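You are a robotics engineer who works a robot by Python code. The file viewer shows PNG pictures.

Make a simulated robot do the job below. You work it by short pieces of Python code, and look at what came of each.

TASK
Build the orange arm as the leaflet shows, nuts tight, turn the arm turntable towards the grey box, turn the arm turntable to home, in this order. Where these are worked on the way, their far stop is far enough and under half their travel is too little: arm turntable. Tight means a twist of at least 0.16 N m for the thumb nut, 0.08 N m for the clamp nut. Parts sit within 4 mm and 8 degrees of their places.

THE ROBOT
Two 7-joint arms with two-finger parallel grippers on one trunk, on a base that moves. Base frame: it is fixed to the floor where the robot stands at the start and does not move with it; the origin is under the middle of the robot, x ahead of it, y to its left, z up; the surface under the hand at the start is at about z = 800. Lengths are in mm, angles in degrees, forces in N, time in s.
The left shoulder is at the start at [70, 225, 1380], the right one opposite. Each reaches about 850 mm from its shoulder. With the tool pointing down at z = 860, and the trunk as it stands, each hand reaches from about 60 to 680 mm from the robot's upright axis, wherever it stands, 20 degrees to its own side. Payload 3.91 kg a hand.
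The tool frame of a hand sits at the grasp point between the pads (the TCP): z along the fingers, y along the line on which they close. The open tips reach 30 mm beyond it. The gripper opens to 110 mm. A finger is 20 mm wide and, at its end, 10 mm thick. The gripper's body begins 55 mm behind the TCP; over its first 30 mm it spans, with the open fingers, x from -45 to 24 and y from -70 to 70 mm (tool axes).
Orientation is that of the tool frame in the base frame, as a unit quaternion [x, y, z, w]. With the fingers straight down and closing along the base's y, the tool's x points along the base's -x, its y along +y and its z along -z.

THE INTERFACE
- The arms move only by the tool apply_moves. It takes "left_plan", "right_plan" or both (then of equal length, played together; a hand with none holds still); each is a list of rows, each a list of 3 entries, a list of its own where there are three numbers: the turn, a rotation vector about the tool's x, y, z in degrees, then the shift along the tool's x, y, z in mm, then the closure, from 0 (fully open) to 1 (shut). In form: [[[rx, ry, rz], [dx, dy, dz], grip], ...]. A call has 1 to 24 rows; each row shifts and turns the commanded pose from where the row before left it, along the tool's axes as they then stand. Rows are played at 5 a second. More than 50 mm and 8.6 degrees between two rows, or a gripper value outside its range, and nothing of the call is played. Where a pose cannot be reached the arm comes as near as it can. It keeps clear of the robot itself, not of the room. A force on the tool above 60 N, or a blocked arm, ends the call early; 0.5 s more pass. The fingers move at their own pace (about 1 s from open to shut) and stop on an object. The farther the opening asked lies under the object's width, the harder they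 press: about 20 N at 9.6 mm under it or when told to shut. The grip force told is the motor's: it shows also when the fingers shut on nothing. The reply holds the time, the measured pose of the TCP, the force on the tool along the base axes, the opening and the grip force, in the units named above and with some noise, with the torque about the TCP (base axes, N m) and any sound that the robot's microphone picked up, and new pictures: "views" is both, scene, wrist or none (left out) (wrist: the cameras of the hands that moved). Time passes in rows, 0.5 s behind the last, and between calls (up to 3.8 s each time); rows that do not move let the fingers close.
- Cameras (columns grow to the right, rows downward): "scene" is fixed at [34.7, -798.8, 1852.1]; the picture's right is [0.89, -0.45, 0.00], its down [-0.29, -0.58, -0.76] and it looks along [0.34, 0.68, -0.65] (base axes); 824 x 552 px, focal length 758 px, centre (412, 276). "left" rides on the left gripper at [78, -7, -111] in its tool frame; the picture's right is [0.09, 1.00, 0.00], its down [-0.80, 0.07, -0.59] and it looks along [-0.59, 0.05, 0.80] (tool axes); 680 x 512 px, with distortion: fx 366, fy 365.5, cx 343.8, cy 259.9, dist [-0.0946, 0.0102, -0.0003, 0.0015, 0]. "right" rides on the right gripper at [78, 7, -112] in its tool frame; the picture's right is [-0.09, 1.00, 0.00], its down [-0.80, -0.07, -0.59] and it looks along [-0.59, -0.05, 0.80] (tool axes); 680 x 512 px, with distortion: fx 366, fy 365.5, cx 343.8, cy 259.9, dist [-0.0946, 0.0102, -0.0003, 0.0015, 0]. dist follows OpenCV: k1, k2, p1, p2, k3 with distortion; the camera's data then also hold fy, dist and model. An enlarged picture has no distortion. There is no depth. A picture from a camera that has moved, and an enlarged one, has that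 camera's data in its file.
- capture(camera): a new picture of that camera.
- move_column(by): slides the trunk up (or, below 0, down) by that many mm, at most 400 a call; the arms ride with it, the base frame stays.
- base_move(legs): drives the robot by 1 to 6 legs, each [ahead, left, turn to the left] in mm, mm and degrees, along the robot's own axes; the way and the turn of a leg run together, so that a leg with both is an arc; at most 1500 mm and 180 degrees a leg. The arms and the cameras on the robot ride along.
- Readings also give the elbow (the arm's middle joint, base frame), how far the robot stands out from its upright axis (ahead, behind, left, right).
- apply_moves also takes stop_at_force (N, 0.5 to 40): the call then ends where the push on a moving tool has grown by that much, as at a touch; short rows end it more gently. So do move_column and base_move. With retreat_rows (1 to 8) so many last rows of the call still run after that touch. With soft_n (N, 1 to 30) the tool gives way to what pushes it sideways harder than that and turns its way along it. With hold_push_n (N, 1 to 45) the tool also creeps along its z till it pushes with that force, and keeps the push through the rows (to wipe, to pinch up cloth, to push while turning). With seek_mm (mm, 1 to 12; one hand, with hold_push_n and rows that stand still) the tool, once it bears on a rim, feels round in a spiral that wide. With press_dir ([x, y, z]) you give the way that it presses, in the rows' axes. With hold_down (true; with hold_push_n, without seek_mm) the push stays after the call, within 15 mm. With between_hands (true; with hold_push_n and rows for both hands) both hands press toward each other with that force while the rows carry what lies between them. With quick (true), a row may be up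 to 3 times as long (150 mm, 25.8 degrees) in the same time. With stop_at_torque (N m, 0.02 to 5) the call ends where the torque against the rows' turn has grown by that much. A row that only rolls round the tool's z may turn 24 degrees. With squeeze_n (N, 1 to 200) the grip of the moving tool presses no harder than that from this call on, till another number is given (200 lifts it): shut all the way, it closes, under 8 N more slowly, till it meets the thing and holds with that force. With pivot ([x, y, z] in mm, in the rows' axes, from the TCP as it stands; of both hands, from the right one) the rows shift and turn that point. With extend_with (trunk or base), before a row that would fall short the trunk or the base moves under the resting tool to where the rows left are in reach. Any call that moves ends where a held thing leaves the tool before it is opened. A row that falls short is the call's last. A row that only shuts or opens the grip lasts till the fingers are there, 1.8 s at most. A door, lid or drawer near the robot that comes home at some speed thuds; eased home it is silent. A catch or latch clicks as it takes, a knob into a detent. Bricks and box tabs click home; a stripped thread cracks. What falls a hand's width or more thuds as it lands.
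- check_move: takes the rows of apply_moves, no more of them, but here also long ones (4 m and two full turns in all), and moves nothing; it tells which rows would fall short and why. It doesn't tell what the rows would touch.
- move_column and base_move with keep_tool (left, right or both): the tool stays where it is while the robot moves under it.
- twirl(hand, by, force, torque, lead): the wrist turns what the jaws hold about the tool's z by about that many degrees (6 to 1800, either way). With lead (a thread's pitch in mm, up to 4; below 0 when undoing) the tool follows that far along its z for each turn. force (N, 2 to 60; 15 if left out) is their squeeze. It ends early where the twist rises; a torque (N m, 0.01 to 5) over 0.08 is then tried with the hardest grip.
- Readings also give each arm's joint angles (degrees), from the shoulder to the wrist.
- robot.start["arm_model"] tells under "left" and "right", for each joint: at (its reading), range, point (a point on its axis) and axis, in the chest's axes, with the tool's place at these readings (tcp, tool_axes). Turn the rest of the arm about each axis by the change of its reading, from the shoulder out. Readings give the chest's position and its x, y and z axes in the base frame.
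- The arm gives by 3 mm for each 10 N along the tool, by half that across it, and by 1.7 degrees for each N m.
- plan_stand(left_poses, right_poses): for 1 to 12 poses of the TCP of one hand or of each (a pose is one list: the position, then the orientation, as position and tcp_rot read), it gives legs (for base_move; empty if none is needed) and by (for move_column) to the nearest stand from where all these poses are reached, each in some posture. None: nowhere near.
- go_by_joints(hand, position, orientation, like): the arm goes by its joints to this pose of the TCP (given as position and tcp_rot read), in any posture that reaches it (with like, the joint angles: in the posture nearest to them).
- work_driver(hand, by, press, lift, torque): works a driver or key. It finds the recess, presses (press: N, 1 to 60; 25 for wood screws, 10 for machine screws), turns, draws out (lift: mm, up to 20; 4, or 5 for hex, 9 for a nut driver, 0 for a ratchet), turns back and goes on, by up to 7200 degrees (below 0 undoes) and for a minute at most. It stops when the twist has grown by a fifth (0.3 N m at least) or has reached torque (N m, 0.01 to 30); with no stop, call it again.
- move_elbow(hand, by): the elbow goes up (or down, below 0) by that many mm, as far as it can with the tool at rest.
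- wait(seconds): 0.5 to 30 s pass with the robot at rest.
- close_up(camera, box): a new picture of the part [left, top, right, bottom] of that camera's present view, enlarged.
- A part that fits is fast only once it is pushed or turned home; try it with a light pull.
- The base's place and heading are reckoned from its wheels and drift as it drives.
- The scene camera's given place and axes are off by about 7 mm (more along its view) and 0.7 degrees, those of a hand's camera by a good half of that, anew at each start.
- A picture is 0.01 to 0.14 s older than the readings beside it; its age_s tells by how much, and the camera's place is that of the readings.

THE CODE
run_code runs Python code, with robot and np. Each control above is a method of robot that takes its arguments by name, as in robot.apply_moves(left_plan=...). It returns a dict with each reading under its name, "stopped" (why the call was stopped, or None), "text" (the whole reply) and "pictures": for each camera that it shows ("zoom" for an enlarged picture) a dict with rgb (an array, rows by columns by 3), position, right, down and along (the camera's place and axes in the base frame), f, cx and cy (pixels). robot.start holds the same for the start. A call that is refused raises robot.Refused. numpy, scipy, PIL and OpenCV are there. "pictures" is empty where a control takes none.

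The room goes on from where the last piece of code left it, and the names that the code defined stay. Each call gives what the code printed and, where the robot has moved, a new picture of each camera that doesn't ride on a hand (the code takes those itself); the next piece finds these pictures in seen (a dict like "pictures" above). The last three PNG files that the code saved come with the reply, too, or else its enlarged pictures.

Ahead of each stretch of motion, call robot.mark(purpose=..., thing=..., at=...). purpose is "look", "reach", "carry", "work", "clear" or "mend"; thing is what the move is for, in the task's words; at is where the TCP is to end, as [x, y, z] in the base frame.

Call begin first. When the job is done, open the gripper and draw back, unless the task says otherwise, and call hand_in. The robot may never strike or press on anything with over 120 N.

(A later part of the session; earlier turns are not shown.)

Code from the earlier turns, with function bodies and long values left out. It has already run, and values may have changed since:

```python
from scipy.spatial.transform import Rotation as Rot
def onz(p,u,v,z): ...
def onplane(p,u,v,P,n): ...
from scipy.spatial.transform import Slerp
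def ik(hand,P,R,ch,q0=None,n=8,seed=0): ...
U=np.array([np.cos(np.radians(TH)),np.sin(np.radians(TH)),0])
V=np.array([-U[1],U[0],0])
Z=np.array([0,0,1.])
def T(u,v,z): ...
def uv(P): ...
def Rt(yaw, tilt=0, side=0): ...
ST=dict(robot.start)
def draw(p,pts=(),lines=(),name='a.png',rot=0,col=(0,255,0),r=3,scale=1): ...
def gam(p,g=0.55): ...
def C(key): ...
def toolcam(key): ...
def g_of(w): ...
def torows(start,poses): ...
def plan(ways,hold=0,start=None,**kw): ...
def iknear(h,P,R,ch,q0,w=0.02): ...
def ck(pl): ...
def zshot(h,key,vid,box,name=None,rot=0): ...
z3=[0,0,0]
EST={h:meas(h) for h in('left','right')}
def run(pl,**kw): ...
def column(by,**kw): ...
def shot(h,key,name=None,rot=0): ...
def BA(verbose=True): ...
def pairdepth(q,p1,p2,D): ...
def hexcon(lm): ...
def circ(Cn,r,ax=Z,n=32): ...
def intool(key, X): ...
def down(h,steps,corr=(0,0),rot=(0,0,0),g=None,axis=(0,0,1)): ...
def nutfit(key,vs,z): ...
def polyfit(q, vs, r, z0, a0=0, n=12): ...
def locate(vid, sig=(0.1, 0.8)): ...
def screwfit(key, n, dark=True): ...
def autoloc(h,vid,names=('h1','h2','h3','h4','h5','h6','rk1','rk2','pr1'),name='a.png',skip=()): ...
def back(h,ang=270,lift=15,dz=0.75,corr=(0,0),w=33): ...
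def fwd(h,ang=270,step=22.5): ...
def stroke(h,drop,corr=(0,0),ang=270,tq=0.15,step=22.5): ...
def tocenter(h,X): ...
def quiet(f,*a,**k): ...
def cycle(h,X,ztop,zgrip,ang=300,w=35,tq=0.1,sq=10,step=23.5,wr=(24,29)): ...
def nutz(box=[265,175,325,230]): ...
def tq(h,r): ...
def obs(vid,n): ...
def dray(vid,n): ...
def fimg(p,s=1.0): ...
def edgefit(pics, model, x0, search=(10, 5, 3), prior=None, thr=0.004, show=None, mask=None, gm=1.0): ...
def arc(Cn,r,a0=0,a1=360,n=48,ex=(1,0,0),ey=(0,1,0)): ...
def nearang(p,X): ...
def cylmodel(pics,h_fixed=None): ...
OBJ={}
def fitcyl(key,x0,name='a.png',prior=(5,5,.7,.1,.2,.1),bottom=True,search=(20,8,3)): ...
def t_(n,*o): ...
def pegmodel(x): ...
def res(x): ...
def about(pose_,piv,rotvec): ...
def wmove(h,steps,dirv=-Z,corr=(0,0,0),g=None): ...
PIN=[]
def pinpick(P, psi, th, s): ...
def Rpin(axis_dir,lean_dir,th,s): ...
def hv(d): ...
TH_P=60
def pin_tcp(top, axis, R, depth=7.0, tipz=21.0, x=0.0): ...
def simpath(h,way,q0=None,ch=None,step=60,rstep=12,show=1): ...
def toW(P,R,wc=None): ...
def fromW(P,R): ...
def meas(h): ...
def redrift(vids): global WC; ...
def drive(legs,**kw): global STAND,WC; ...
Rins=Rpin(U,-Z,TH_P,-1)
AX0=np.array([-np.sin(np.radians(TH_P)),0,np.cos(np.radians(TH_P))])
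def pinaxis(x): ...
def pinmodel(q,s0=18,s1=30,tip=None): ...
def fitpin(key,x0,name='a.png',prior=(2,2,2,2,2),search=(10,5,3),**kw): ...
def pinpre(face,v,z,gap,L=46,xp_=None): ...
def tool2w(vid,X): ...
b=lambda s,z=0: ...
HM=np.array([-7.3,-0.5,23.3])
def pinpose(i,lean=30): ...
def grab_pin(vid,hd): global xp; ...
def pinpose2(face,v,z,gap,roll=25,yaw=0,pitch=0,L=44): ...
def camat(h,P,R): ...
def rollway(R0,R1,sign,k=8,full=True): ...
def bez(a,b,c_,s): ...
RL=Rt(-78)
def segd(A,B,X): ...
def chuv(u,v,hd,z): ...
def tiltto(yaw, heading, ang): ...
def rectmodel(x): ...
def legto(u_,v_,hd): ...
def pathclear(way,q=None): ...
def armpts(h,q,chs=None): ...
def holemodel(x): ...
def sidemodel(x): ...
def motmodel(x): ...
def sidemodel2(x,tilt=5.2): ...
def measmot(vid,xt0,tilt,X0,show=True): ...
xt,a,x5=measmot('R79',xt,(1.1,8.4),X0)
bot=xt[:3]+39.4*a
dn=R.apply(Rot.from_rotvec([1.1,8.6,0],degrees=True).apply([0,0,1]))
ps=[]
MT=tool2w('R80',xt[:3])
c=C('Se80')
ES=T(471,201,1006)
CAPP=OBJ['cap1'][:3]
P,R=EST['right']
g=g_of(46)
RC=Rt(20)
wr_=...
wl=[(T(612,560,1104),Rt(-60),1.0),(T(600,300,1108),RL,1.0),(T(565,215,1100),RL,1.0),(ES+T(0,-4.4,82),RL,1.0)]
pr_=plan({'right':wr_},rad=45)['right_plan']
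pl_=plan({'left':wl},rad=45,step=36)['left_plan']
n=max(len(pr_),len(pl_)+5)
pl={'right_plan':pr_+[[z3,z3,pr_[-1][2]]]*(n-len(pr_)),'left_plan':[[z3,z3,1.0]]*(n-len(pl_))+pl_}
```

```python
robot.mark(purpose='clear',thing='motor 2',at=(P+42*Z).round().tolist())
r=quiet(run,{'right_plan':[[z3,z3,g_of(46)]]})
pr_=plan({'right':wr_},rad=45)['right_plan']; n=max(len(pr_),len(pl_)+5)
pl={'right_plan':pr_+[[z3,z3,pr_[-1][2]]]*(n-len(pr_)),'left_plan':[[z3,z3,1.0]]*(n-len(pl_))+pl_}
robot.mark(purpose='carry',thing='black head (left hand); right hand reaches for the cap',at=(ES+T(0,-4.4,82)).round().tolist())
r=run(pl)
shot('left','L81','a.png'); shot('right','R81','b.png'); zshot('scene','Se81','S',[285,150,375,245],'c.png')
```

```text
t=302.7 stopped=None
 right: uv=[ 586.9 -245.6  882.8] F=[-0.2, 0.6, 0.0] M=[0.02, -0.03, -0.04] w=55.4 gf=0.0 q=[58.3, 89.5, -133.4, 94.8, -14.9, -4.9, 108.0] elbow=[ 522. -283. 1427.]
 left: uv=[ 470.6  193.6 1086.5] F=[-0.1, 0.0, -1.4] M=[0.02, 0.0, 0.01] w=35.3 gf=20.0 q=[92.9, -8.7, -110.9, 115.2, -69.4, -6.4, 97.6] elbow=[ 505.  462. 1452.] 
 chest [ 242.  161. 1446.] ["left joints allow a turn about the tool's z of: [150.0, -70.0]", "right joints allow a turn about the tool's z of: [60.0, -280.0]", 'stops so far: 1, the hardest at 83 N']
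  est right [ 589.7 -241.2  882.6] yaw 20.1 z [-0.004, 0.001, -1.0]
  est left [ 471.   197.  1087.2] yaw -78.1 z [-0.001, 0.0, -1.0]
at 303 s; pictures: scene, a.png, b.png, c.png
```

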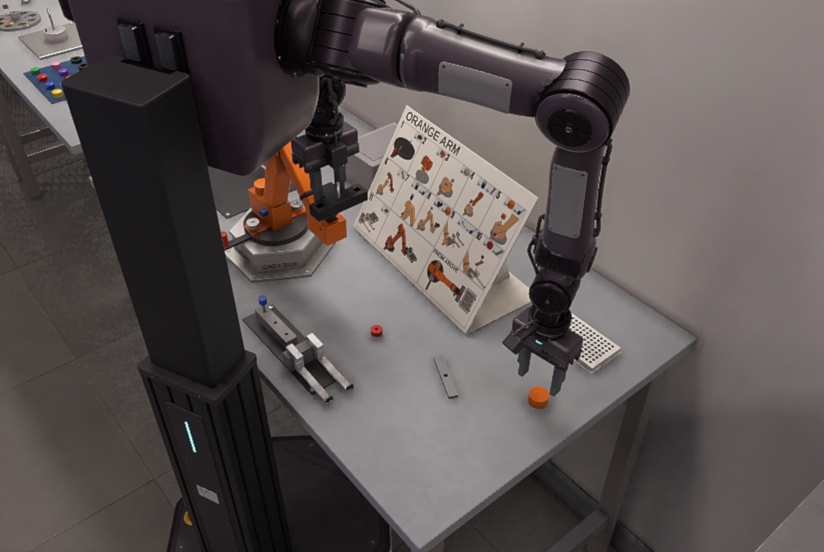

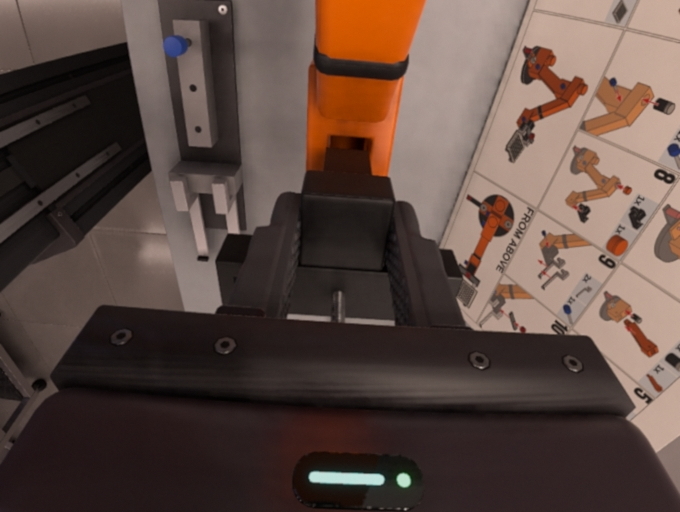

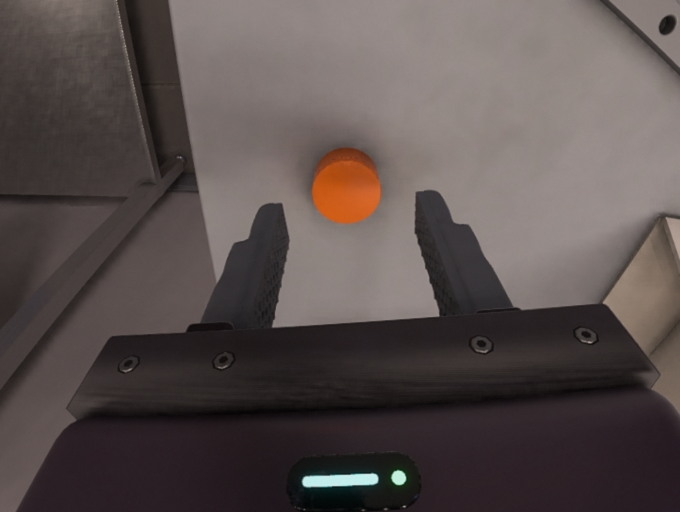

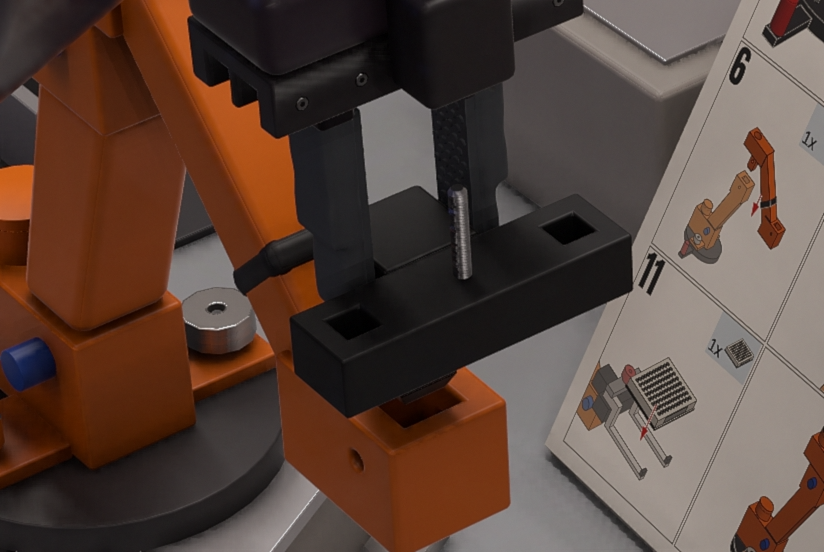

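```python
autoloc('left','L81',name=None)
zshot('left','L81a','L81',[295,100,410,200]); draw(gam(C('L81a'),.55),name='a.png')
zshot('scene','Se81z','S',[312,200,352,232]); draw(gam(C('Se81z'),.6),name='b.png')
zshot('right','R81a','R81',[290,130,410,240]); xc=fitcyl('R81a',np.r_[intool('R81',CAPP),17.8,19.6,17.9],name='c.png',prior=(5,5,1,.1,.2,.1))
zshot('left','L81leaf','L81',[440,10,680,290])
```

```text
view [0. 0. 0. 0. 0. 0.] res []
cyl [-5.01 -2.24 62.41 17.83 19.59 17.9 ] 0.35 78
at 303 s; pictures: a.png, b.png, c.png
```

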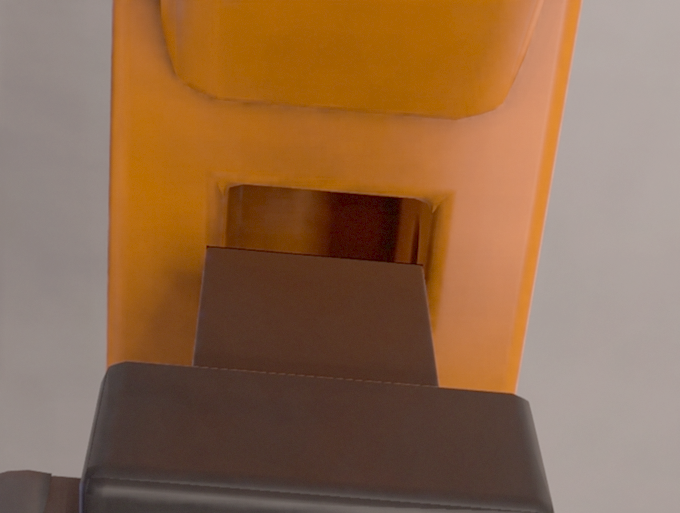

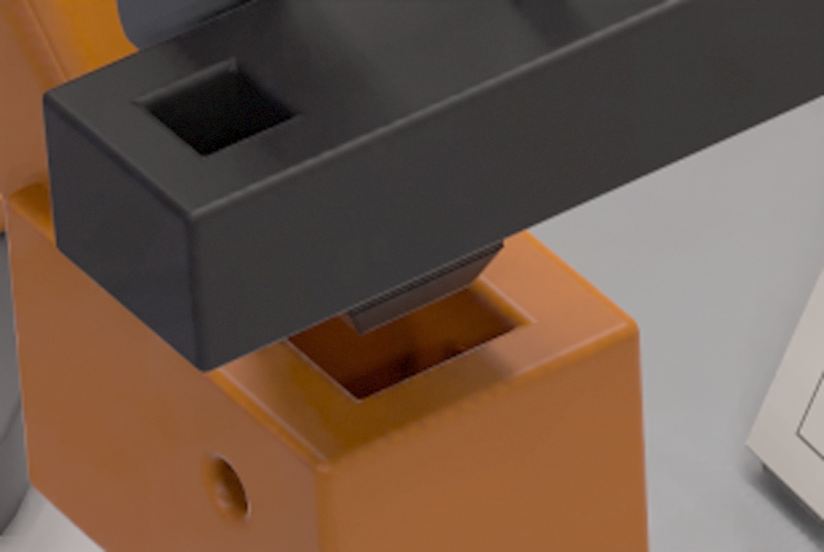

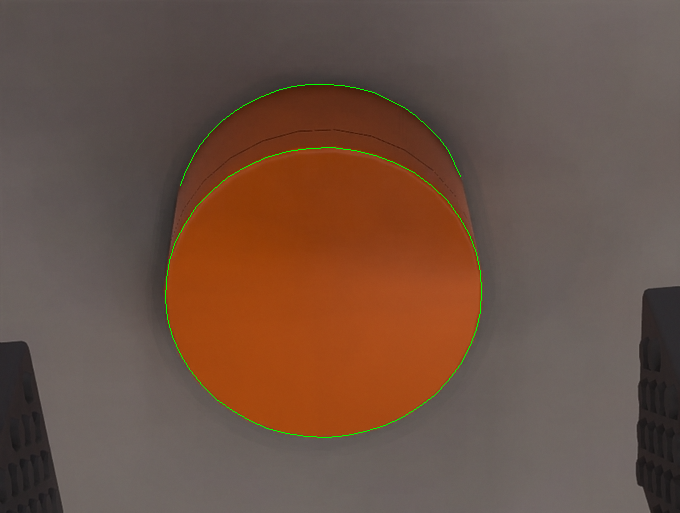

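```python
q=toolcam('L81a'); c=C('L81a'); cz=C('Se81z')
for x_ in(16,16.7,17.4): print('peg rear edge',x_,[onplane(q,*p,[x_,0,0],[1,0,0]).round(1).tolist() for p in[(206,247),(424,264)]])
for z_ in(79,81,83):
    print(z_,'sock',[onz(q,*p,z_).round(1).tolist() for p in[(222,181),(438,200)]],'sides',[onz(q,*p,z_+.5).round(1).tolist() for p in[(112,30),(106,350),(577,20),(520,380)]])
A=t_('sock rear -u',(c,218,177),(C('Se80'),330,276)); B=t_('sock rear +u',(c,443,196),(C('Se80'),427,232))
zs=(A[2]+B[2])/2
print('sock front',[uv(onz(cz,*p,zs-0.9)).round(1).tolist() for p in[(358,399),(532,324)]],'Se80',[uv(onz(C('Se80'),*p,zs-0.9)).round(1).tolist() for p in[(400,331),(494,289)]])
vf=uv(tool2w('L81',[4.4-12.3,0,62]))[1]
print('peg front',vf,[uv(onplane(cz,*p,T(0,vf,0),V)).round(1).tolist() for p in[(343,314),(503,243)]],[uv(onplane(cz,*p,T(0,vf+3,0),V)).round(1).tolist() for p in[(361,334),(469,285)]])
print('peg centre',uv(tool2w('L81',[4.4,0.2,66])))
```

```text
peg rear edge 16 [[16.0, -10.9, 70.9], [16.0, 11.3, 71.6]]
peg rear edge 16.7 [[16.7, -10.9, 68.9], [16.7, 11.1, 69.6]]
peg rear edge 17.4 [[17.4, -10.8, 67.0], [17.4, 10.9, 67.6]]
79 sock [[20.2, -9.8, 79.0], [20.2, 12.6, 79.0]] sides [[33.8, -21.6, 79.5], [0.6, -21.3, 79.5], [38.8, 23.9, 79.5], [1.3, 24.4, 79.5]]
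81 sock [[19.6, -9.9, 81.0], [19.6, 12.8, 81.0]] sides [[33.3, -21.8, 81.5], [-0.2, -21.4, 81.5], [38.3, 24.2, 81.5], [0.4, 24.7, 81.5]]
83 sock [[18.9, -9.9, 83.0], [19.0, 13.0, 83.0]] sides [[32.8, -21.9, 83.5], [-1.0, -21.6, 83.5], [37.9, 24.5, 83.5], [-0.4, 25.0, 83.5]]
sock rear -u [ 459.9  217.  1004.9] [0.8, 0.8]
sock rear +u [ 484.5  216.8 1005.4] [0.2, 0.2]
sock front [[460.6, 192.2, 1004.3], [484.6, 191.4, 1004.3]] Se80 [[460.0, 191.5, 1004.3], [484.8, 191.2, 1004.3]]
peg front 189.16854301298355 [[457.7, 189.2, 1019.5], [480.1, 189.2, 1019.3]] [[461.7, 192.2, 1013.1], [476.9, 192.2, 1013.1]]
peg centre [ 471.15  201.47 1021.22]
at 303 s; pictures: none, as the robot has not moved
```

```python
P,R=EST['left']; tipw=P+R.apply([4.4,0.1,74])
P2,R2=about((P,R),tipw,U*1.8); P2=P2+1.6*U+1.9*V; dn=R2.apply([0,0,1])
st_=[2,3,3,2.5,2.5,3,4,5,5,5,4,3,2,1.5,1.2,1.2,1,1]
ps=[(P2+dn*d,R2,1.0) for d in np.cumsum(st_)]
rr=down('right',[2,4,5,5,5,5,5,5,5,4,2.2]+[0]*7,g=g_of(52))['right_plan']
for i in(0,1,2): rr[i][1][0]=-5.0/3; rr[i][1][1]=-1.75/3
robot.mark(purpose='carry',thing='black head into the forearm (left hand); right hand reaches for the cap',at=(P2+dn*47.5).round().tolist())
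r=run({'left_plan':torows((P,R),ps),'right_plan':rr},stop_at_force=5)
shot('left','L82'); zshot('left','L82a','L82',[270,110,430,260]); draw(gam(C('L82a'),.55),name='a.png')
zshot('scene','Se82','S',[295,185,375,255],'b.png')
shot('right','R82'); zshot('right','R82a','R82',[270,150,430,310]); xc=fitcyl('R82a',[0,-.5,15,17.8,19.6,17.9],name='c.png',prior=(5,5,1.5,.1,.2,.1))
```

```text
t=304.9 stopped=stopped in row 8 (left hand): the force on the tool changed by as much as was asked; the commanded pose now lies on the row's line, as far along as the tool got
 left: uv=[ 471.4  191.4 1070.3] F=[-1.4, 2.3, -1.7] M=[0.14, 0.04, -0.01] w=35.3 gf=19.3 q=[91.2, -11.7, -113.1, 111.8, -69.8, -7.0, 97.4] elbow=[ 507.  445. 1444.]
 right: uv=[ 593.  -248.8  856.2] F=[0.7, -0.3, -0.4] M=[-0.02, 0.0, 0.0] w=52.4 gf=0.1 q=[45.0, 83.5, -123.9, 88.3, -10.9, -3.1, 110.6] elbow=[ 540. -272. 1403.] 
 chest [ 242.  163. 1447.] ["left joints allow a turn about the tool's z of: [120.0, -80.0]", "right joints allow a turn about the tool's z of: [60.0, -280.0]", 'stops so far: 1, the hardest at 83 N', "stopped in row 8 (left hand): the force on the tool changed by as much as was asked; the commanded pose now lies on the row's line, as far along as the tool got"]
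  est left [ 471.7  195.  1069.9] yaw -78.2 z [-0.012, 0.037, -0.999]
  est right [ 595.6 -244.8  855.8] yaw 20.0 z [0.001, 0.001, -1.0]
cyl [ 1.19  1.52 14.96 17.8  19.6  17.91] 0.7 44
at 305 s; pictures: scene, a.png, b.png, c.png
```

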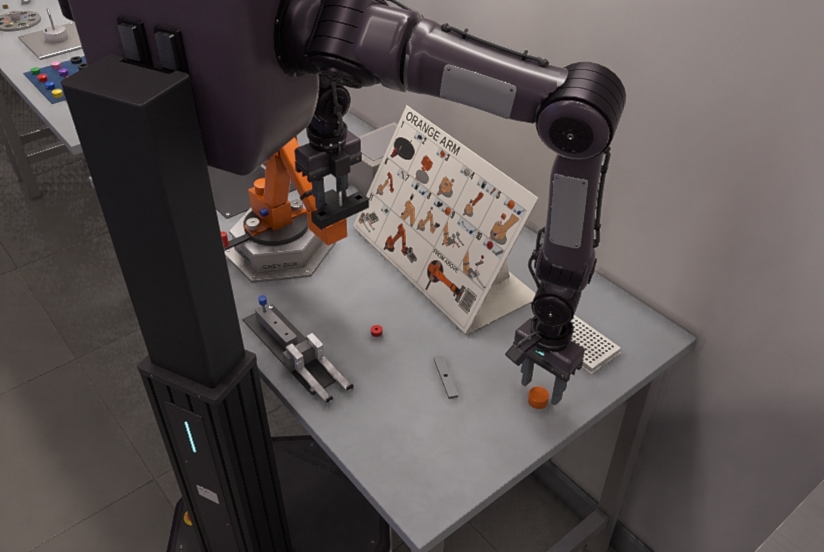

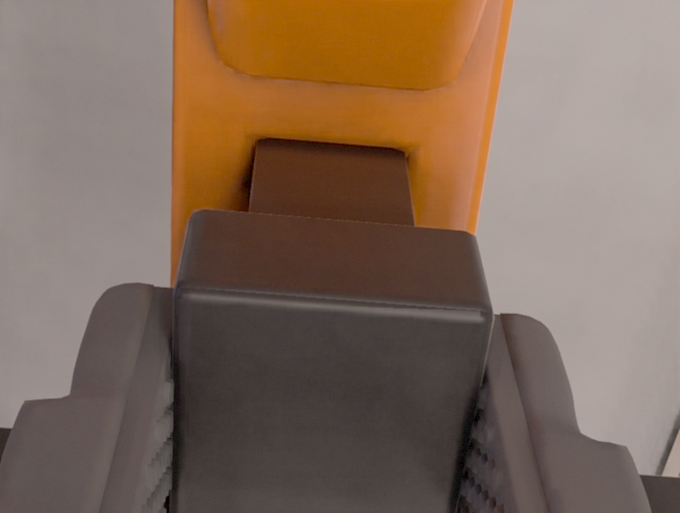

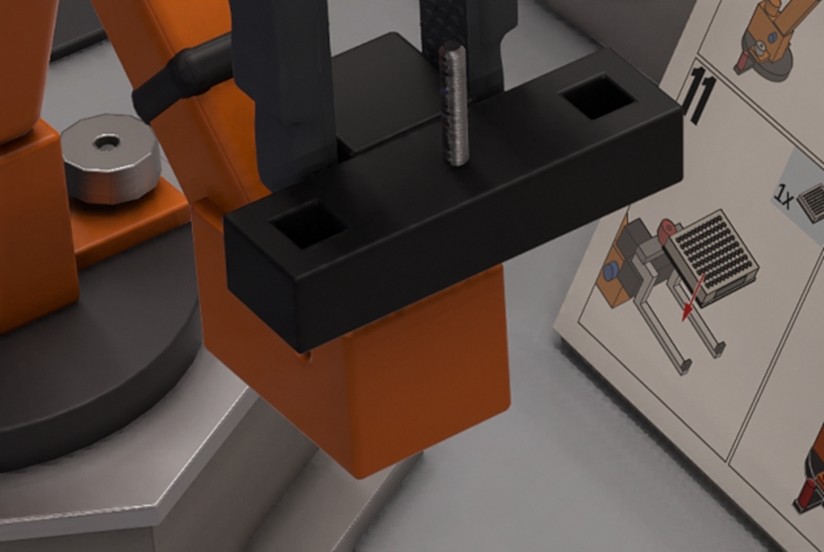

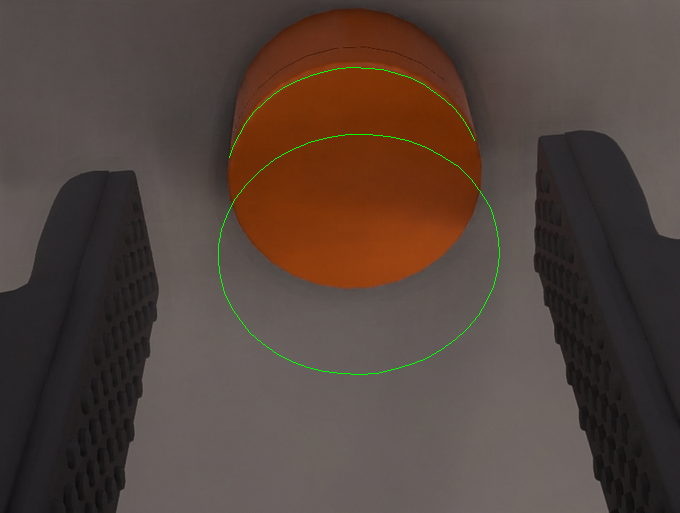

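```python
xc=fitcyl('R82a',[0,1,35.6,17.8,19.6,17.9],name='c.png',prior=(5,5,1.5,.1,.2,.1))
dn=EST['left'][1].apply([0,0,1])
st_=[0.5,2,3,4,5,5,4,2.5,1.5,1.2,1.2,1,1,1]
dz_=xc[2]-14; rr=down('right',list(np.array([1,2,3,3,3,3,3,2,1,0,0,0,0,0])*dz_/21),corr=(xc[0],xc[1]+0.5),g=g_of(52))['right_plan']
r=run({**wmove('left',st_,dirv=dn,corr=1.3*V-0.4*U),'right_plan':rr},stop_at_force=6)
shot('left','L83'); zshot('left','L83a','L83',[270,110,430,260]); draw(gam(C('L83a'),.55),name='a.png')
zshot('scene','Se83','S',[295,185,375,255],'b.png')
shot('right','R83'); zshot('right','R83a','R83',[270,150,430,310]); xc=fitcyl('R83a',[0,-.5,EST['right'][0][2]-820.2,17.8,19.6,17.9],name='c.png',prior=(5,5,1.5,.1,.2,.1))
```

```text
cyl [ 1.64  1.68 35.69 17.79 19.61 17.9 ] 0.25 78
t=308.5 stopped=None
 left: uv=[ 471.9  194.7 1037.7] F=[-0.3, -0.5, 2.3] M=[-0.05, 0.01, 0.02] w=35.3 gf=20.3 q=[87.7, -11.9, -117.7, 109.0, -66.3, -10.8, 94.8] elbow=[ 506.  444. 1426.]
 right: uv=[ 591.5 -246.   833.4] F=[-0.4, 0.6, 1.4] M=[0.02, 0.0, -0.01] w=52.4 gf=0.1 q=[41.8, 78.6, -124.2, 83.9, -7.8, -2.6, 113.2] elbow=[ 550. -260. 1382.] 
 chest [ 242.  162. 1446.] ["left joints allow a turn about the tool's z of: [90.0, -80.0]", "right joints allow a turn about the tool's z of: [60.0, -290.0]", 'stops so far: 1, the hardest at 83 N']
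  est left [ 471.4  197.7 1037.5] yaw -78.2 z [-0.009, 0.033, -0.999]
  est right [ 594.2 -242.5  833.7] yaw 20.0 z [0.002, 0.002, -1.0]
cyl [-0.51 -1.03 12.71 17.79 19.61 17.91] 0.32 78
at 309 s; pictures: scene, a.png, b.png, c.png
```

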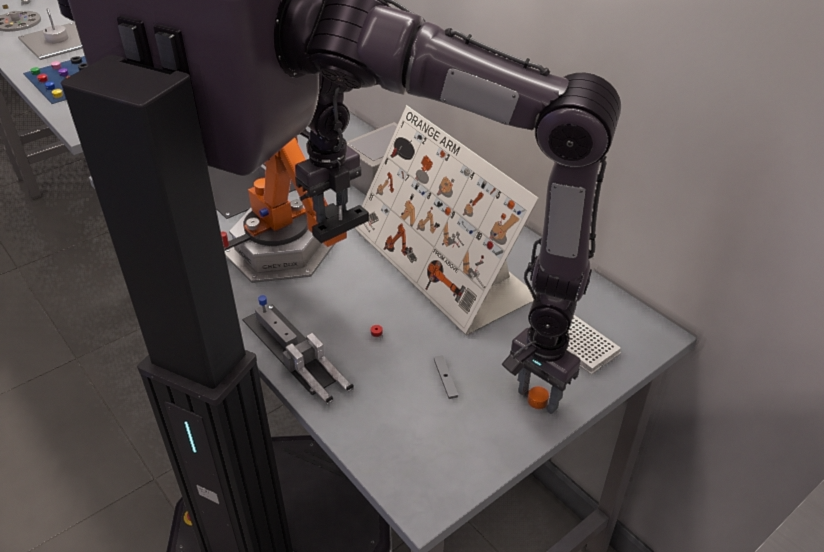

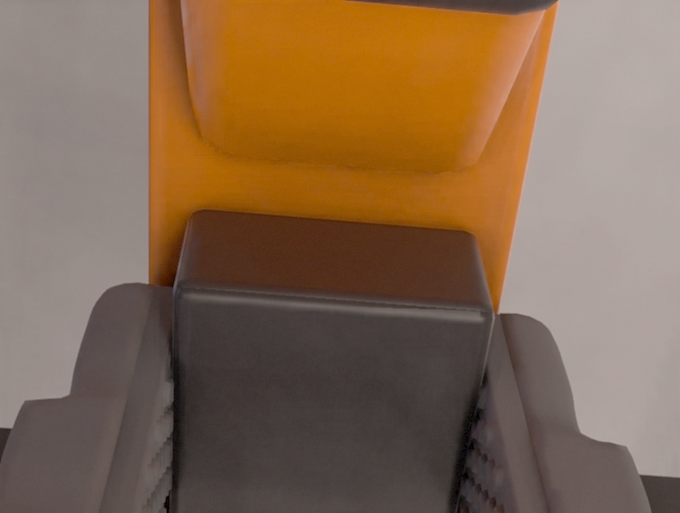

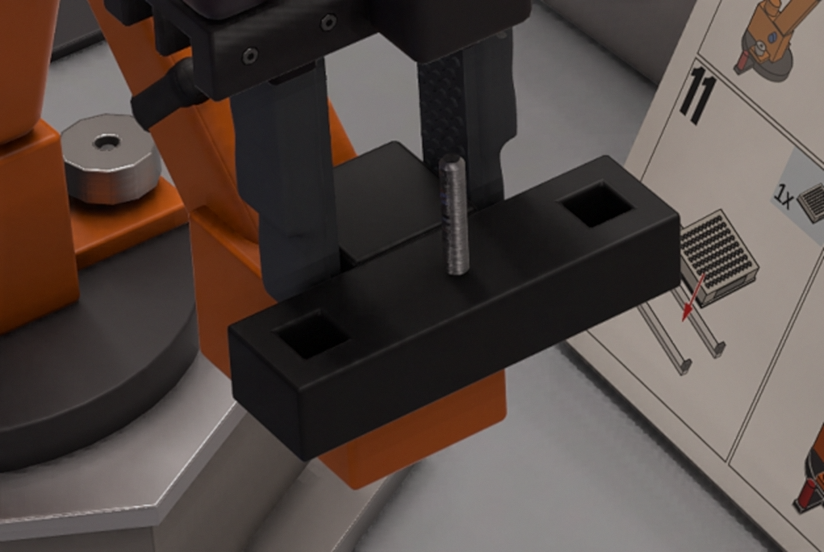

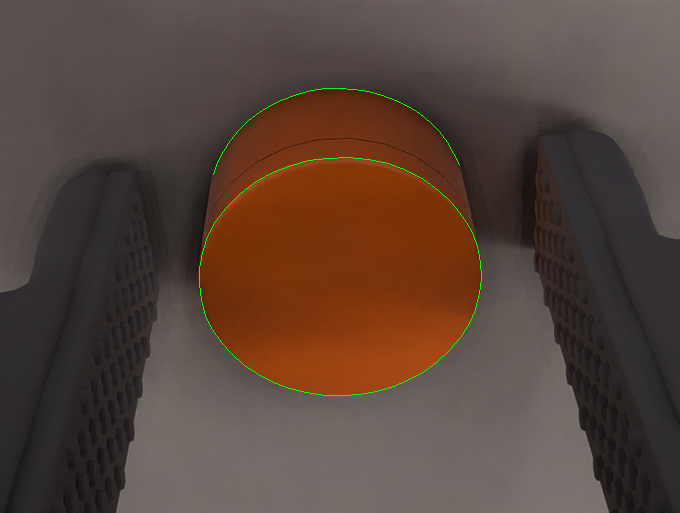

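```python
EST['left']=meas('left'); g=g_of(54)
robot.mark(purpose='clear',thing='black head (left hand); right hand grips the cap',at=(EST['left'][0]+75*Z).round().tolist())
pl={'left_plan':[[z3,[0,0,-0.5],g],[z3,z3,g],[z3,z3,g]]+[[z3,[0,0,-s],g] for s in(8,18,22,18,9)],
    'right_plan':[[z3,[-0.5,-0.5,-1.2],g_of(52)],[z3,z3,g_of(52)]]+[[z3,z3,1.0]]*6}
r=run(pl)
shot('right','R84'); zshot('right','R84a','R84',[270,150,430,310]); xc=fitcyl('R84a',[0,-.5,14,17.8,19.6,17.9],name='c.png',prior=(5,5,1.5,.1,.2,.1))
shot('left','L84'); zshot('left','L84a','L84',[200,90,500,310]); draw(gam(C('L84a'),.55),name='a.png'); zshot('scene','Se84','S',[295,185,375,255],'b.png')
```

```text
t=311.3 stopped=None
 left: uv=[ 471.5  191.1 1112.6] F=[0.6, -0.1, -0.1] M=[0.01, -0.03, 0.0] w=54.3 gf=0.0 q=[97.1, -10.1, -107.9, 116.2, -71.4, -1.8, 100.3] elbow=[ 504.  452. 1478.]
 right: uv=[ 591.9 -246.5  834.1] F=[0.8, 0.0, 0.4] M=[0.02, 0.0, 0.03] w=34.7 gf=20.2 q=[38.9, 78.8, -120.3, 83.5, -9.0, -2.2, 112.4] elbow=[ 546. -262. 1383.] 
 chest [ 242.  160. 1447.] ["left joints allow a turn about the tool's z of: [150.0, -70.0]", "right joints allow a turn about the tool's z of: [60.0, -290.0]", 'stops so far: 1, the hardest at 83 N']
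  est left [ 471.9  195.1 1112.9] yaw -78.2 z [-0.006, 0.028, -1.0]
  est right [ 594.6 -242.8  834.4] yaw 20.0 z [-0.001, 0.002, -1.0]
cyl [ 1.1  -0.63 13.57 17.8  19.61 17.91] 0.29 78
at 311 s; pictures: scene, c.png, a.png, b.png
```

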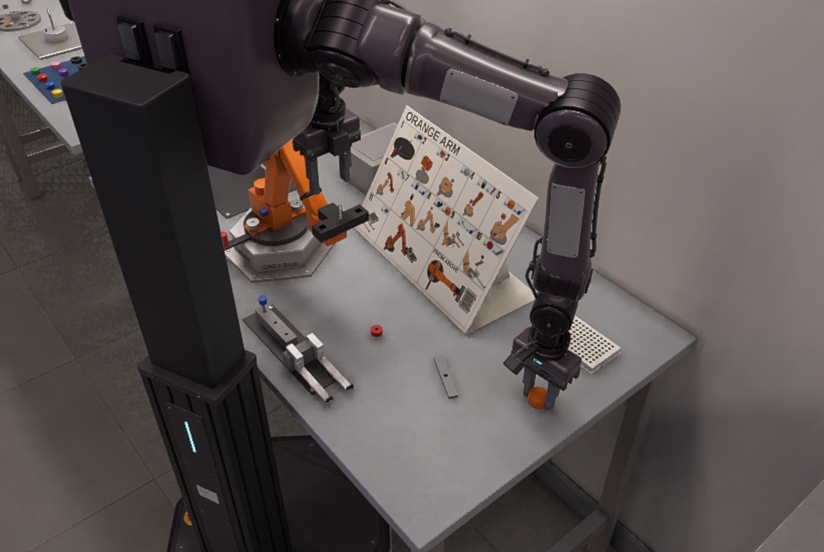

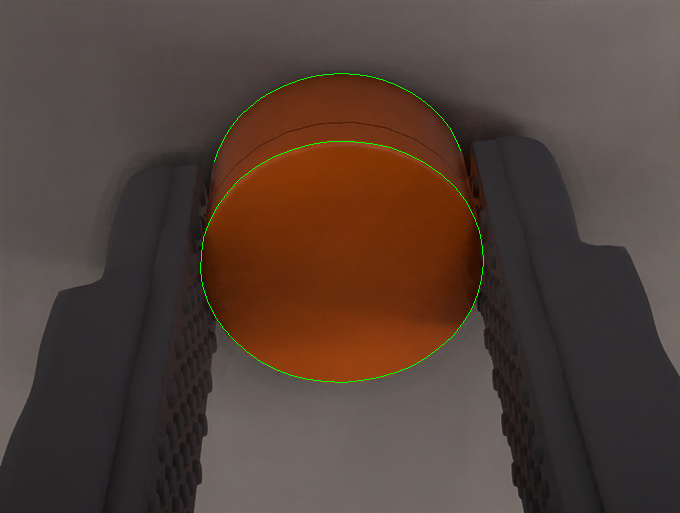

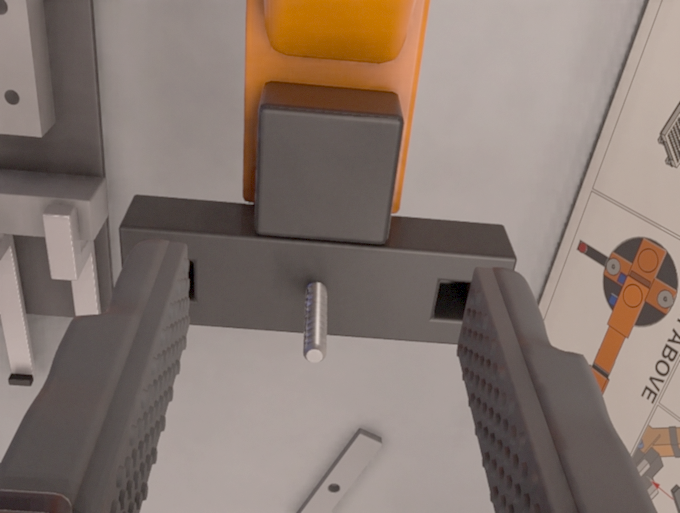

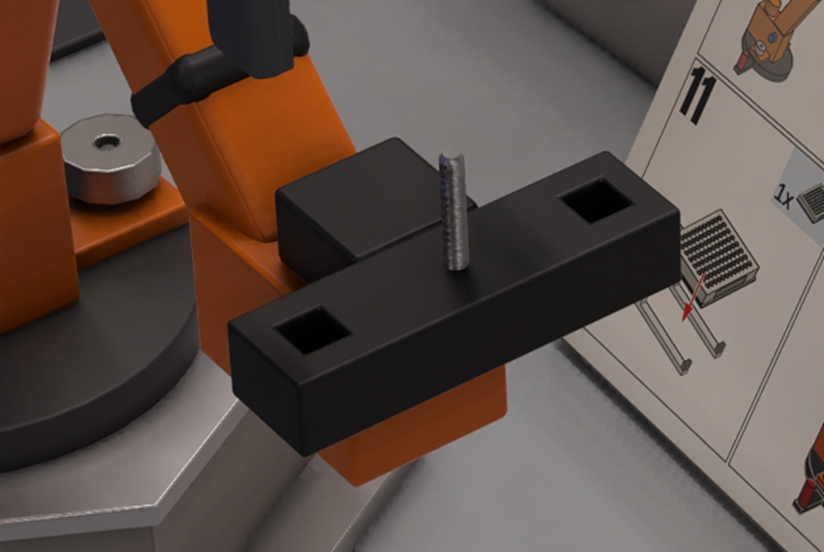

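```python
print(ST['left_joint angles'],uv(PIN[0][:3]))
xp0=np.r_[HM-7*AX0,0,0]; xp0[1]=0
def pinins(face,v,z,gap,roll,xp_,yaw=0,pitch=0):
    a=pinaxis(xp_); Q=Rot.align_vectors([AX0],[a])[0]
    W=Rot.from_rotvec(Z*yaw,degrees=True)*Rot.from_rotvec(-V*pitch,degrees=True); R=W*Rot.from_rotvec(U*roll,degrees=True)*Rins*Q
    return T(face,v,z)-W.apply(U)*(gap+57.6)-R.apply(xp_[:3]),R
for st in[(125,112,24,1400),(110,150,15,1400)]:
    chs=chuv(*st); print(st)
    for lean in(0,-30,-60):
        Rp=Rpin(-Z,hv(lean),TH_P,-1); P=pin_tcp(PIN[0][:3],-Z,Rp,7,HM[2],HM[0])
        e,m,q,el=ik('left',P,Rp,chs,n=8); print('  pick',lean,e,round(m),q.round(),uv(el[3]).round(),uv(el[5]).round())
    for roll in(-40,-65,-90):
      for gap in(10,-44):
        P,R=pinins(449,204,988,gap,roll,xp0); e,m,q,el=ik('left',P,R,chs,n=8); print('  ins',roll,gap,e,round(m),q.round(),uv(el[3]).round(),uv(el[5]).round())
    for P in(T(301,92,872),T(346,92,872),T(432,160,1100),T(512,160,1060)):
        e,q,el=iknear('left',P,RL,chs,[90,0,-115,100,-60,0,90]); print('  fork',uv(P),round(e),q.round(),uv(el[3]).round())
```

```text
[97.1, -10.1, -107.9, 116.2, -71.4, -1.8, 100.3] [324.33 236.81 865.15]
(125, 112, 24, 1400)
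  pick 0 0.0 17 [  -1.   35. -101.   97.   66.  -14. -154.] [  25.  482. 1145.] [143. 237. 971.]
  pick -30 0.0 19 [  31.   45. -127.  102.   48.   -7. -143.] [ 108.  568. 1204.] [168. 327. 971.]
  pick -60 0.0 16 [  31.   54. -106.  101.    4.   14. -155.] [  87.  591. 1235.] [234. 394. 971.]
  ins -40 10 0.0 16 [-14.  43. -38. 127. -34. -29.  82.] [ -19.  504. 1175.] [ 275.  320. 1127.]
  ins -40 -44 0.0 23 [ -6.  32. -35. 120. -44. -32.  84.] [  23.  474. 1141.] [ 329.  320. 1127.]
  ins -65 10 0.0 27 [-10.  48. -41. 116. -32.   6.  91.] [ -13.  526. 1190.] [ 275.  368. 1065.]
  ins -65 -44 0.0 33 [  8.  46. -55. 110. -27.   6.  99.] [  49.  546. 1186.] [ 329.  368. 1065.]
  ins -90 10 0.0 43 [ -6.  44. -48. 100. -30.  36.  97.] [   7.  518. 1174.] [275. 385. 988.]
  ins -90 -44 0.0 50 [  2.  38. -48.  93. -33.  35.  99.] [  46.  507. 1155.] [329. 385. 988.]
  fork [301.  92. 872.] 0 [  63.  -18. -129.   91.  -60.  -26.   87.] [ 363.  344. 1265.]
  fork [346.  92. 872.] 0 [  66.  -18. -127.   85.  -59.  -20.   82.] [ 368.  343. 1276.]
  fork [ 432.  160. 1100.] 0 [ 103.   -4. -107.  108.  -69.    7.   87.] [ 377.  424. 1464.]
  fork [ 512.  160. 1060.] 0 [  99.  -10. -114.   87.  -65.   10.   74.] [ 388.  393. 1438.]
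(110, 150, 15, 1400)
  pick 0 0.0 12 [  -9.   29.  -93.   93.   71.  -14. -157.] [  43.  492. 1132.] [143. 237. 971.]
  pick -30 0.0 20 [  25.   41. -126.  100.   58.  -13. -144.] [ 156.  583. 1182.] [168. 327. 971.]
  pick -60 0.0 19 [  41.   49. -127.  102.   26.    6. -146.] [ 183.  623. 1237.] [234. 394. 971.]
  ins -40 10 0.0 16 [-43.  -5.  -6. 127. -54. -45.  48.] [ -57.  304. 1167.] [ 275.  320. 1127.]
  ins -40 -44 0.0 22 [-27.   6. -13. 121. -51. -44.  62.] [  -4.  375. 1125.] [ 329.  320. 1127.]
  ins -65 10 0.0 24 [-17.  48. -41. 119. -21.   2.  91.] [  16.  575. 1195.] [ 275.  368. 1065.]
  ins -65 -44 0.0 30 [ -3.  45. -47. 113. -22.   2.  97.] [  65.  577. 1179.] [ 329.  368. 1065.]
  ins -90 10 0.0 40 [-12.  45. -48. 103. -17.  34.  99.] [  34.  567. 1180.] [275. 385. 988.]
  ins -90 -44 0.0 46 [ -7.  36. -41.  97. -28.  31.  98.] [  56.  538. 1152.] [329. 385. 988.]
  fork [301.  92. 872.] 0 [  63.  -18. -126.   87.  -61.  -24.   92.] [ 380.  339. 1264.]
  fork [346.  92. 872.] 0 [  66.  -18. -125.   82.  -60.  -19.   87.] [ 386.  340. 1276.]
  fork [ 432.  160. 1100.] 0 [ 103.   -2. -107.  107.  -69.    7.   93.] [ 406.  429. 1461.]
  fork [ 512.  160. 1060.] 0 [  98.   -7. -114.   87.  -66.   10.   79.] [ 413.  406. 1437.]
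at 311 s; pictures: none, as the robot has not moved
```

```python
def Rfrom(z,x): z=np.asarray(z,float); x=np.asarray(x,float); return Rot.from_matrix(np.c_[x,np.cross(z,x),z])
for st in[(125,112,24,1445),(100,130,20,1445),(100,130,20,1380)]:
  chs=chuv(*st); print(st)
  for th in(0,25,40):
    # pin axis in tool: (-sin th,0,cos th)
    at=np.array([-np.sin(np.radians(th)),0,np.cos(np.radians(th))]); hmid=np.array([-4*np.sin(np.radians(th)),0,23])
    Rp=RL*Rot.from_euler('y',th,degrees=True); Pp=PIN[0][:3]-7*Z-Rp.apply(hmid)
    e,q,el=iknear('left',Pp,Rp,chs,[80,0,-120,100,-60,0,95]); print(' th',th,'pick',round(e),q.round(),uv(el[3]).round(),Rp.apply(at).round(2))
    for roll in(0,30,60):
        Ri=Rot.from_rotvec(U*roll,degrees=True)*Rot.from_rotvec(-V*90,degrees=True)*Rp; qq=q; er=[]
        sl=Slerp([0,1],Rot.from_quat([Rp.as_quat(),Ri.as_quat()])); Pi=T(449-10-50.6,204,988)-Ri.apply(hmid)
        for s in np.linspace(0,1,7)[1:]:
            e,qq,el=iknear('left',(Pp+60*Z)*(1-s)+Pi*s,sl(s),chs,qq); er.append(round(e))
        print('     roll',roll,max(er),qq.round(),'elbow',uv(el[3]).round(),'j6',uv(el[5]).round(),'x',(Ri.apply([1,0,0])@np.c_[U,V,Z]).round(2))
```

```text
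(125, 112, 24, 1445)
 th 0 pick 0 [  71.    3. -138.   99.  -43.  -25.   69.] [ 350.  455. 1336.] [ 0.  0. -1.]
     roll 0 56 [  57.   -9. -146.   96.  -56. -114.  100.] elbow [ 336.  384. 1271.] j6 [ 206.  187. 1035.] x [ 0.  1. -0.]
     roll 30 56 [  57.   -9. -146.   96.  -56. -114.   70.] elbow [ 336.  384. 1271.] j6 [ 206.  187. 1035.] x [-0.    0.87  0.5 ]
     roll 60 56 [  57.   -9. -146.   96.  -56. -114.   40.] elbow [ 336.  384. 1271.] j6 [ 206.  187. 1035.] x [0.   0.5  0.87]
 th 25 pick 0 [  61.  -18. -137.   80.  -76.  -24.   88.] [ 356.  340. 1298.] [-0.  0. -1.]
     roll 0 83 [  53.  -11. -146.   89.  -19. -114.   72.] elbow [ 326.  372. 1257.] j6 [ 223.  130. 1015.] x [-0.42  0.91  0.  ]
     roll 30 90 [  50.  -13. -146.   81.  -30. -114.   54.] elbow [ 319.  356. 1246.] j6 [236. 131. 988.] x [-0.42  0.78  0.45]
     roll 60 115 [  49.  -14. -146.   78.  -43. -114.   35.] elbow [ 319.  349. 1246.] j6 [242. 142. 982.] x [-0.42  0.45  0.78]
 th 40 pick 29 [  55.  -22. -138.   69.  -83.  -25.   88.] [ 341.  315. 1276.] [ 0. -0. -1.]
     roll 0 114 [  49.  -12. -146.   81.   -0. -114.   58.] elbow [ 315.  357. 1242.] j6 [ 247.   99. 1000.] x [-0.64  0.77 -0.  ]
     roll 30 119 [  28.  -22. -146.   39.  -32. -114.   64.] elbow [ 248.  276. 1196.] j6 [269.  88. 899.] x [-0.64  0.66  0.38]
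     roll 60 138 [  28.  -22. -146.   35.  -48. -114.   54.] elbow [ 247.  275. 1195.] j6 [273. 118. 895.] x [-0.64  0.38  0.66]
(100, 130, 20, 1445)
 th 0 pick 0 [  71.    2. -137.   96.  -44.  -23.   72.] [ 350.  453. 1337.] [ 0.  0. -1.]
     roll 0 45 [  57.  -10. -146.   93.  -51. -114.   98.] elbow [ 329.  382. 1271.] j6 [ 199.  191. 1025.] x [ 0.  1. -0.]
     roll 30 45 [  57.  -10. -146.   93.  -51. -114.   68.] elbow [ 329.  382. 1271.] j6 [ 199.  191. 1025.] x [-0.    0.87  0.5 ]
     roll 60 45 [  57.  -10. -146.   93.  -51. -114.   38.] elbow [ 329.  382. 1271.] j6 [ 199.  191. 1025.] x [0.   0.5  0.87]
 th 25 pick 0 [  61.  -19. -136.   76.  -75.  -21.   88.] [ 348.  338. 1300.] [-0.  0. -1.]
     roll 0 81 [  52.  -12. -146.   85.  -13. -114.   67.] elbow [ 319.  369. 1256.] j6 [ 219.  130. 1007.] x [-0.42  0.91  0.  ]
     roll 30 81 [  48.  -15. -146.   75.  -27. -114.   51.] elbow [ 306.  350. 1242.] j6 [231. 129. 975.] x [-0.42  0.78  0.45]
     roll 60 104 [  46.  -16. -146.   70.  -42. -114.   35.] elbow [ 302.  339. 1238.] j6 [238. 140. 963.] x [-0.42  0.45  0.78]
 th 40 pick 30 [  55.  -22. -136.   65.  -83.  -23.   86.] [ 330.  317. 1277.] [ 0. -0. -1.]
     roll 0 113 [  46.  -13. -143.   74.   -0. -114.   56.] elbow [ 300.  353. 1235.] j6 [247.  92. 993.] x [-0.64  0.77 -0.  ]
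     roll 30 117 [  30.  -22. -146.   39.  -26. -114.   57.] elbow [ 243.  288. 1200.] j6 [261.  93. 904.] x [-0.64  0.66  0.38]
     roll 60 126 [  30.  -22. -146.   36.  -45. -114.   49.] elbow [ 242.  287. 1200.] j6 [265. 125. 898.] x [-0.64  0.38  0.66]
(100, 130, 20, 1380)
 th 0 pick 0 [  80.    4. -132.  108.  -51.  -22.   79.] [ 358.  468. 1315.] [ 0.  0. -1.]
     roll 0 45 [  70.   -9. -146.  110.  -36. -114.   84.] elbow [ 361.  398. 1266.] j6 [ 201.  202. 1025.] x [ 0.  1. -0.]
     roll 30 57 [  70.   -9. -146.  110.  -36. -114.   54.] elbow [ 361.  398. 1266.] j6 [ 201.  202. 1025.] x [-0.    0.87  0.5 ]
     roll 60 69 [  70.   -9. -146.  110.  -36. -114.   24.] elbow [ 361.  398. 1266.] j6 [ 201.  202. 1025.] x [0.   0.5  0.87]
 th 25 pick 0 [  73.  -20. -133.   90.  -78.  -14.   97.] [ 371.  342. 1289.] [-0.  0. -1.]
     roll 0 127 [  67.  -10. -146.  104.   -1. -114.   56.] elbow [ 355.  392. 1252.] j6 [ 224.  151. 1018.] x [-0.42  0.91  0.  ]
     roll 30 123 [  66.  -11. -146.   99.  -13. -114.   38.] elbow [ 353.  383. 1246.] j6 [233. 155. 996.] x [-0.42  0.78  0.45]
     roll 60 144 [  66.  -13. -146.   98.  -27. -114.   19.] elbow [ 355.  378. 1249.] j6 [238. 167. 990.] x [-0.42  0.45  0.78]
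 th 40 pick 37 [  70.  -22. -134.   84.  -83.  -12.   96.] [ 366.  329. 1276.] [ 0. -0. -1.]
     roll 0 184 [  83.  -22. -139.  103.  -83.  -58.  149.] elbow [ 382.  336. 1335.] j6 [ 301.  193. 1079.] x [-0.64  0.77 -0.  ]
     roll 30 162 [  60.  -14. -146.   86.   -5. -114.   33.] elbow [ 340.  365. 1221.] j6 [261. 126. 964.] x [-0.64  0.66  0.38]
     roll 60 155 [  60.  -16. -146.   83.  -25. -114.   20.] elbow [ 342.  356. 1223.] j6 [268. 141. 951.] x [-0.64  0.38  0.66]
at 311 s; pictures: none, as the robot has not moved
```

```python
for st in[(125,112,24,1445),(90,130,20,1400)]:
  chs=chuv(*st); print(st)
  for th in(-30,-45):
   for yw in(-78,-40):
    at=np.array([-np.sin(np.radians(th)),0,np.cos(np.radians(th))]); hmid=np.array([-6*np.sin(np.radians(th)),0,23])
    Rp=Rt(yw)*Rot.from_euler('y',th,degrees=True); Pp=PIN[0][:3]-7*Z-Rp.apply(hmid)
    e,q,el=iknear('left',Pp,Rp,chs,[70,10,-125,100,-40,0,80]); print(' th',th,yw,'pick',round(e),q.round(),uv(el[3]).round(),'cam',uv(Pp+Rp.apply([78,-7,-111])).round())
    for roll in(0,30,60):
        Ri=Rot.from_rotvec(U*roll,degrees=True)*Rot.from_rotvec(-V*90,degrees=True)*RL*Rot.from_euler('y',th,degrees=True); qq=q; er=[]
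        sl=Slerp([0,1],Rot.from_quat([Rp.as_quat(),Ri.as_quat()])); Pi=T(449-10-50.6,204,988)-Ri.apply(hmid)
        for s in np.linspace(0,1,7)[1:]:
            e,qq,el=iknear('left',(Pp+60*Z)*(1-s)+Pi*s,sl(s),chs,qq); er.append(round(e))
        print('     roll',roll,max(er),qq.round(),'elbow',uv(el[3]).round(),'j6',uv(el[5]).round(),'turn',round(np.degrees((Rp.inv()*Ri).magnitude())))
```

```text
(125, 112, 24, 1445)
 th -30 -78 pick 0 [  66.   28. -136.   98.  -15.   -4.   36.] [ 266.  556. 1325.] cam [317. 369. 937.]
     roll 0 0 [  27.   34. -125.   89.   68.   14.  -48.] elbow [ 129.  527. 1212.] j6 [202. 308. 988.] turn 90
     roll 30 0 [  36.   37. -132.  103.   63.   -6.  -80.] elbow [ 151.  549. 1237.] j6 [ 203.  294. 1040.] turn 94
     roll 60 0 [  40.   29. -138.  109.   72.  -30. -112.] elbow [ 187.  532. 1233.] j6 [ 203.  256. 1078.] turn 104
 th -30 -40 pick 0 [  57.   35. -135.  105.    3.  -26.   55.] [ 218.  571. 1298.] cam [238. 336. 937.]
     roll 0 0 [  29.   33. -129.   88.   71.   12.  -46.] elbow [ 141.  525. 1213.] j6 [202. 308. 988.] turn 96
     roll 30 0 [  37.   36. -134.  103.   65.   -7.  -79.] elbow [ 159.  548. 1238.] j6 [ 203.  294. 1040.] turn 108
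     roll 60 0 [  40.   30. -138.  109.   72.  -30. -112.] elbow [ 185.  532. 1232.] j6 [ 203.  256. 1078.] turn 125
 th -45 -78 pick 0 [  61.   32. -134.   91.   -8.   15.   29.] [ 237.  567. 1309.] cam [317. 384. 901.]
     roll 0 0 [  33.   40. -123.   90.   52.   26.  -46.] elbow [ 135.  554. 1238.] j6 [235. 352. 988.] turn 90
     roll 30 0 [  45.   45. -130.  109.   40.   -2.  -74.] elbow [ 149.  586. 1281.] j6 [ 235.  332. 1062.] turn 94
     roll 60 0 [  53.   37. -137.  119.   45.  -36.  -97.] elbow [ 199.  573. 1286.] j6 [ 235.  278. 1116.] turn 104
 th -45 -40 pick 0 [  48.   42. -132.  100.   18.   -9.   41.] [ 168.  580. 1280.] cam [228. 348. 901.]
     roll 0 0 [  36.   38. -127.   89.   56.   25.  -44.] elbow [ 148.  552. 1239.] j6 [235. 352. 988.] turn 96
     roll 30 0 [  46.   44. -131.  109.   41.   -2.  -73.] elbow [ 154.  586. 1282.] j6 [ 235.  332. 1062.] turn 108
     roll 60 0 [  51.   38. -135.  119.   44.  -36.  -98.] elbow [ 191.  575. 1283.] j6 [ 235.  278. 1116.] turn 125
(90, 130, 20, 1400)
 th -30 -78 pick 0 [  72.   30. -133.  105.  -19.   -5.   43.] [ 264.  575. 1307.] cam [317. 369. 937.]
     roll 0 0 [  33.   36. -126.   99.   68.    6.  -52.] elbow [ 141.  556. 1182.] j6 [202. 308. 988.] turn 90
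     roll 30 0 [  42.   36. -133.  111.   66.  -15.  -82.] elbow [ 168.  570. 1206.] j6 [ 203.  294. 1040.] turn 94
     roll 60 0 [  46.   27. -138.  115.   77.  -39. -116.] elbow [ 208.  542. 1201.] j6 [ 203.  256. 1078.] turn 104
 th -30 -40 pick 0 [  63.   36. -133.  112.   -3.  -30.   63.] [ 224.  591. 1278.] cam [238. 336. 937.]
     roll 0 0 [  35.   34. -130.   98.   71.    4.  -51.] elbow [ 152.  554. 1184.] j6 [202. 308. 988.] turn 96
     roll 30 0 [  44.   35. -135.  111.   67.  -16.  -81.] elbow [ 176.  568. 1208.] j6 [ 203.  294. 1040.] turn 108
     roll 60 0 [  75.  -11. -146.  115.  -78. -100.   64.] elbow [ 360.  389. 1309.] j6 [ 202.  256. 1078.] turn 125
 th -45 -78 pick 0 [  67.   36. -132.   99.  -10.   12.   34.] [ 232.  592. 1290.] cam [317. 384. 901.]
     roll 0 0 [  39.   42. -124.  100.   52.   19.  -47.] elbow [ 141.  585. 1212.] j6 [235. 352. 988.] turn 90
     roll 30 0 [  51.   46. -130.  117.   40.  -10.  -72.] elbow [ 158.  610. 1254.] j6 [ 235.  332. 1062.] turn 94
     roll 60 0 [  64.   33. -140.  125.   45.  -47.  -89.] elbow [ 236.  581. 1275.] j6 [ 235.  278. 1116.] turn 104
 th -45 -40 pick 0 [  53.   44. -131.  108.   16.  -15.   45.] [ 170.  607. 1257.] cam [228. 348. 901.]
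     roll 0 0 [  41.   41. -128.   99.   55.   17.  -46.] elbow [ 152.  583. 1215.] j6 [235. 352. 988.] turn 96
     roll 30 0 [  52.   46. -131.  117.   41.  -10.  -72.] elbow [ 161.  609. 1255.] j6 [ 235.  332. 1062.] turn 108
     roll 60 0 [  61.   35. -137.  125.   44.  -46.  -91.] elbow [ 223.  586. 1268.] j6 [ 235.  278. 1116.] turn 125
at 311 s; pictures: none, as the robot has not moved
```

```python
robot.mark(purpose='carry',thing='cap',at=T(473,398,1185).round().tolist())
P,R=EST['right']
r=run(plan({'right':[(P+40*Z,R,1.0),(T(690,-150,1010),Rt(30),1.0)]},rad=30))
leg=legto(122,114,24.3); print(leg)
r=drive([[leg[0],leg[1],0]])
shot('left','L85','a.png'); shot('right','R85','b.png')
```

```text
t=313.1 stopped=None
 right: uv=[ 688.2 -155.3 1013.4] F=[0.4, 0.2, 0.0] M=[0.01, -0.02, -0.03] w=34.7 gf=20.2 q=[57.3, 96.3, -95.4, 109.1, -52.6, -8.7, 106.3] elbow=[ 505. -293. 1456.] 
 chest [ 242.  163. 1447.] ["right joints allow a turn about the tool's z of: [60.0, -280.0]", 'stops so far: 1, the hardest at 83 N']
  est right [ 690.9 -150.1 1013. ] yaw 30.0 z [0.002, -0.002, -1.0]
[-127, -1, -0.1]
t=314.9 stopped=None
 left: uv=[ 353.3  138.7 1113.3] F=[-1.2, 0.0, -0.6] M=[0.01, -0.01, 0.0] w=54.3 gf=0.0 q=[97.1, -10.3, -107.9, 116.0, -71.6, -1.7, 100.4] elbow=[ 387.  400. 1476.]
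 right: uv=[ 571.4 -206.6 1012.7] F=[0.6, -0.1, -0.2] M=[0.04, 0.0, 0.02] w=34.7 gf=19.9 q=[57.2, 96.2, -95.4, 109.0, -52.5, -8.7, 106.3] elbow=[ 393. -345. 1456.] 
 chest [ 124.  107. 1448.] ['stops so far: 1, the hardest at 83 N']
[93.2, 134.5, 36.3] [119.13 112.18   0.  ]
at 315 s; pictures: scene, a.png, b.png
```

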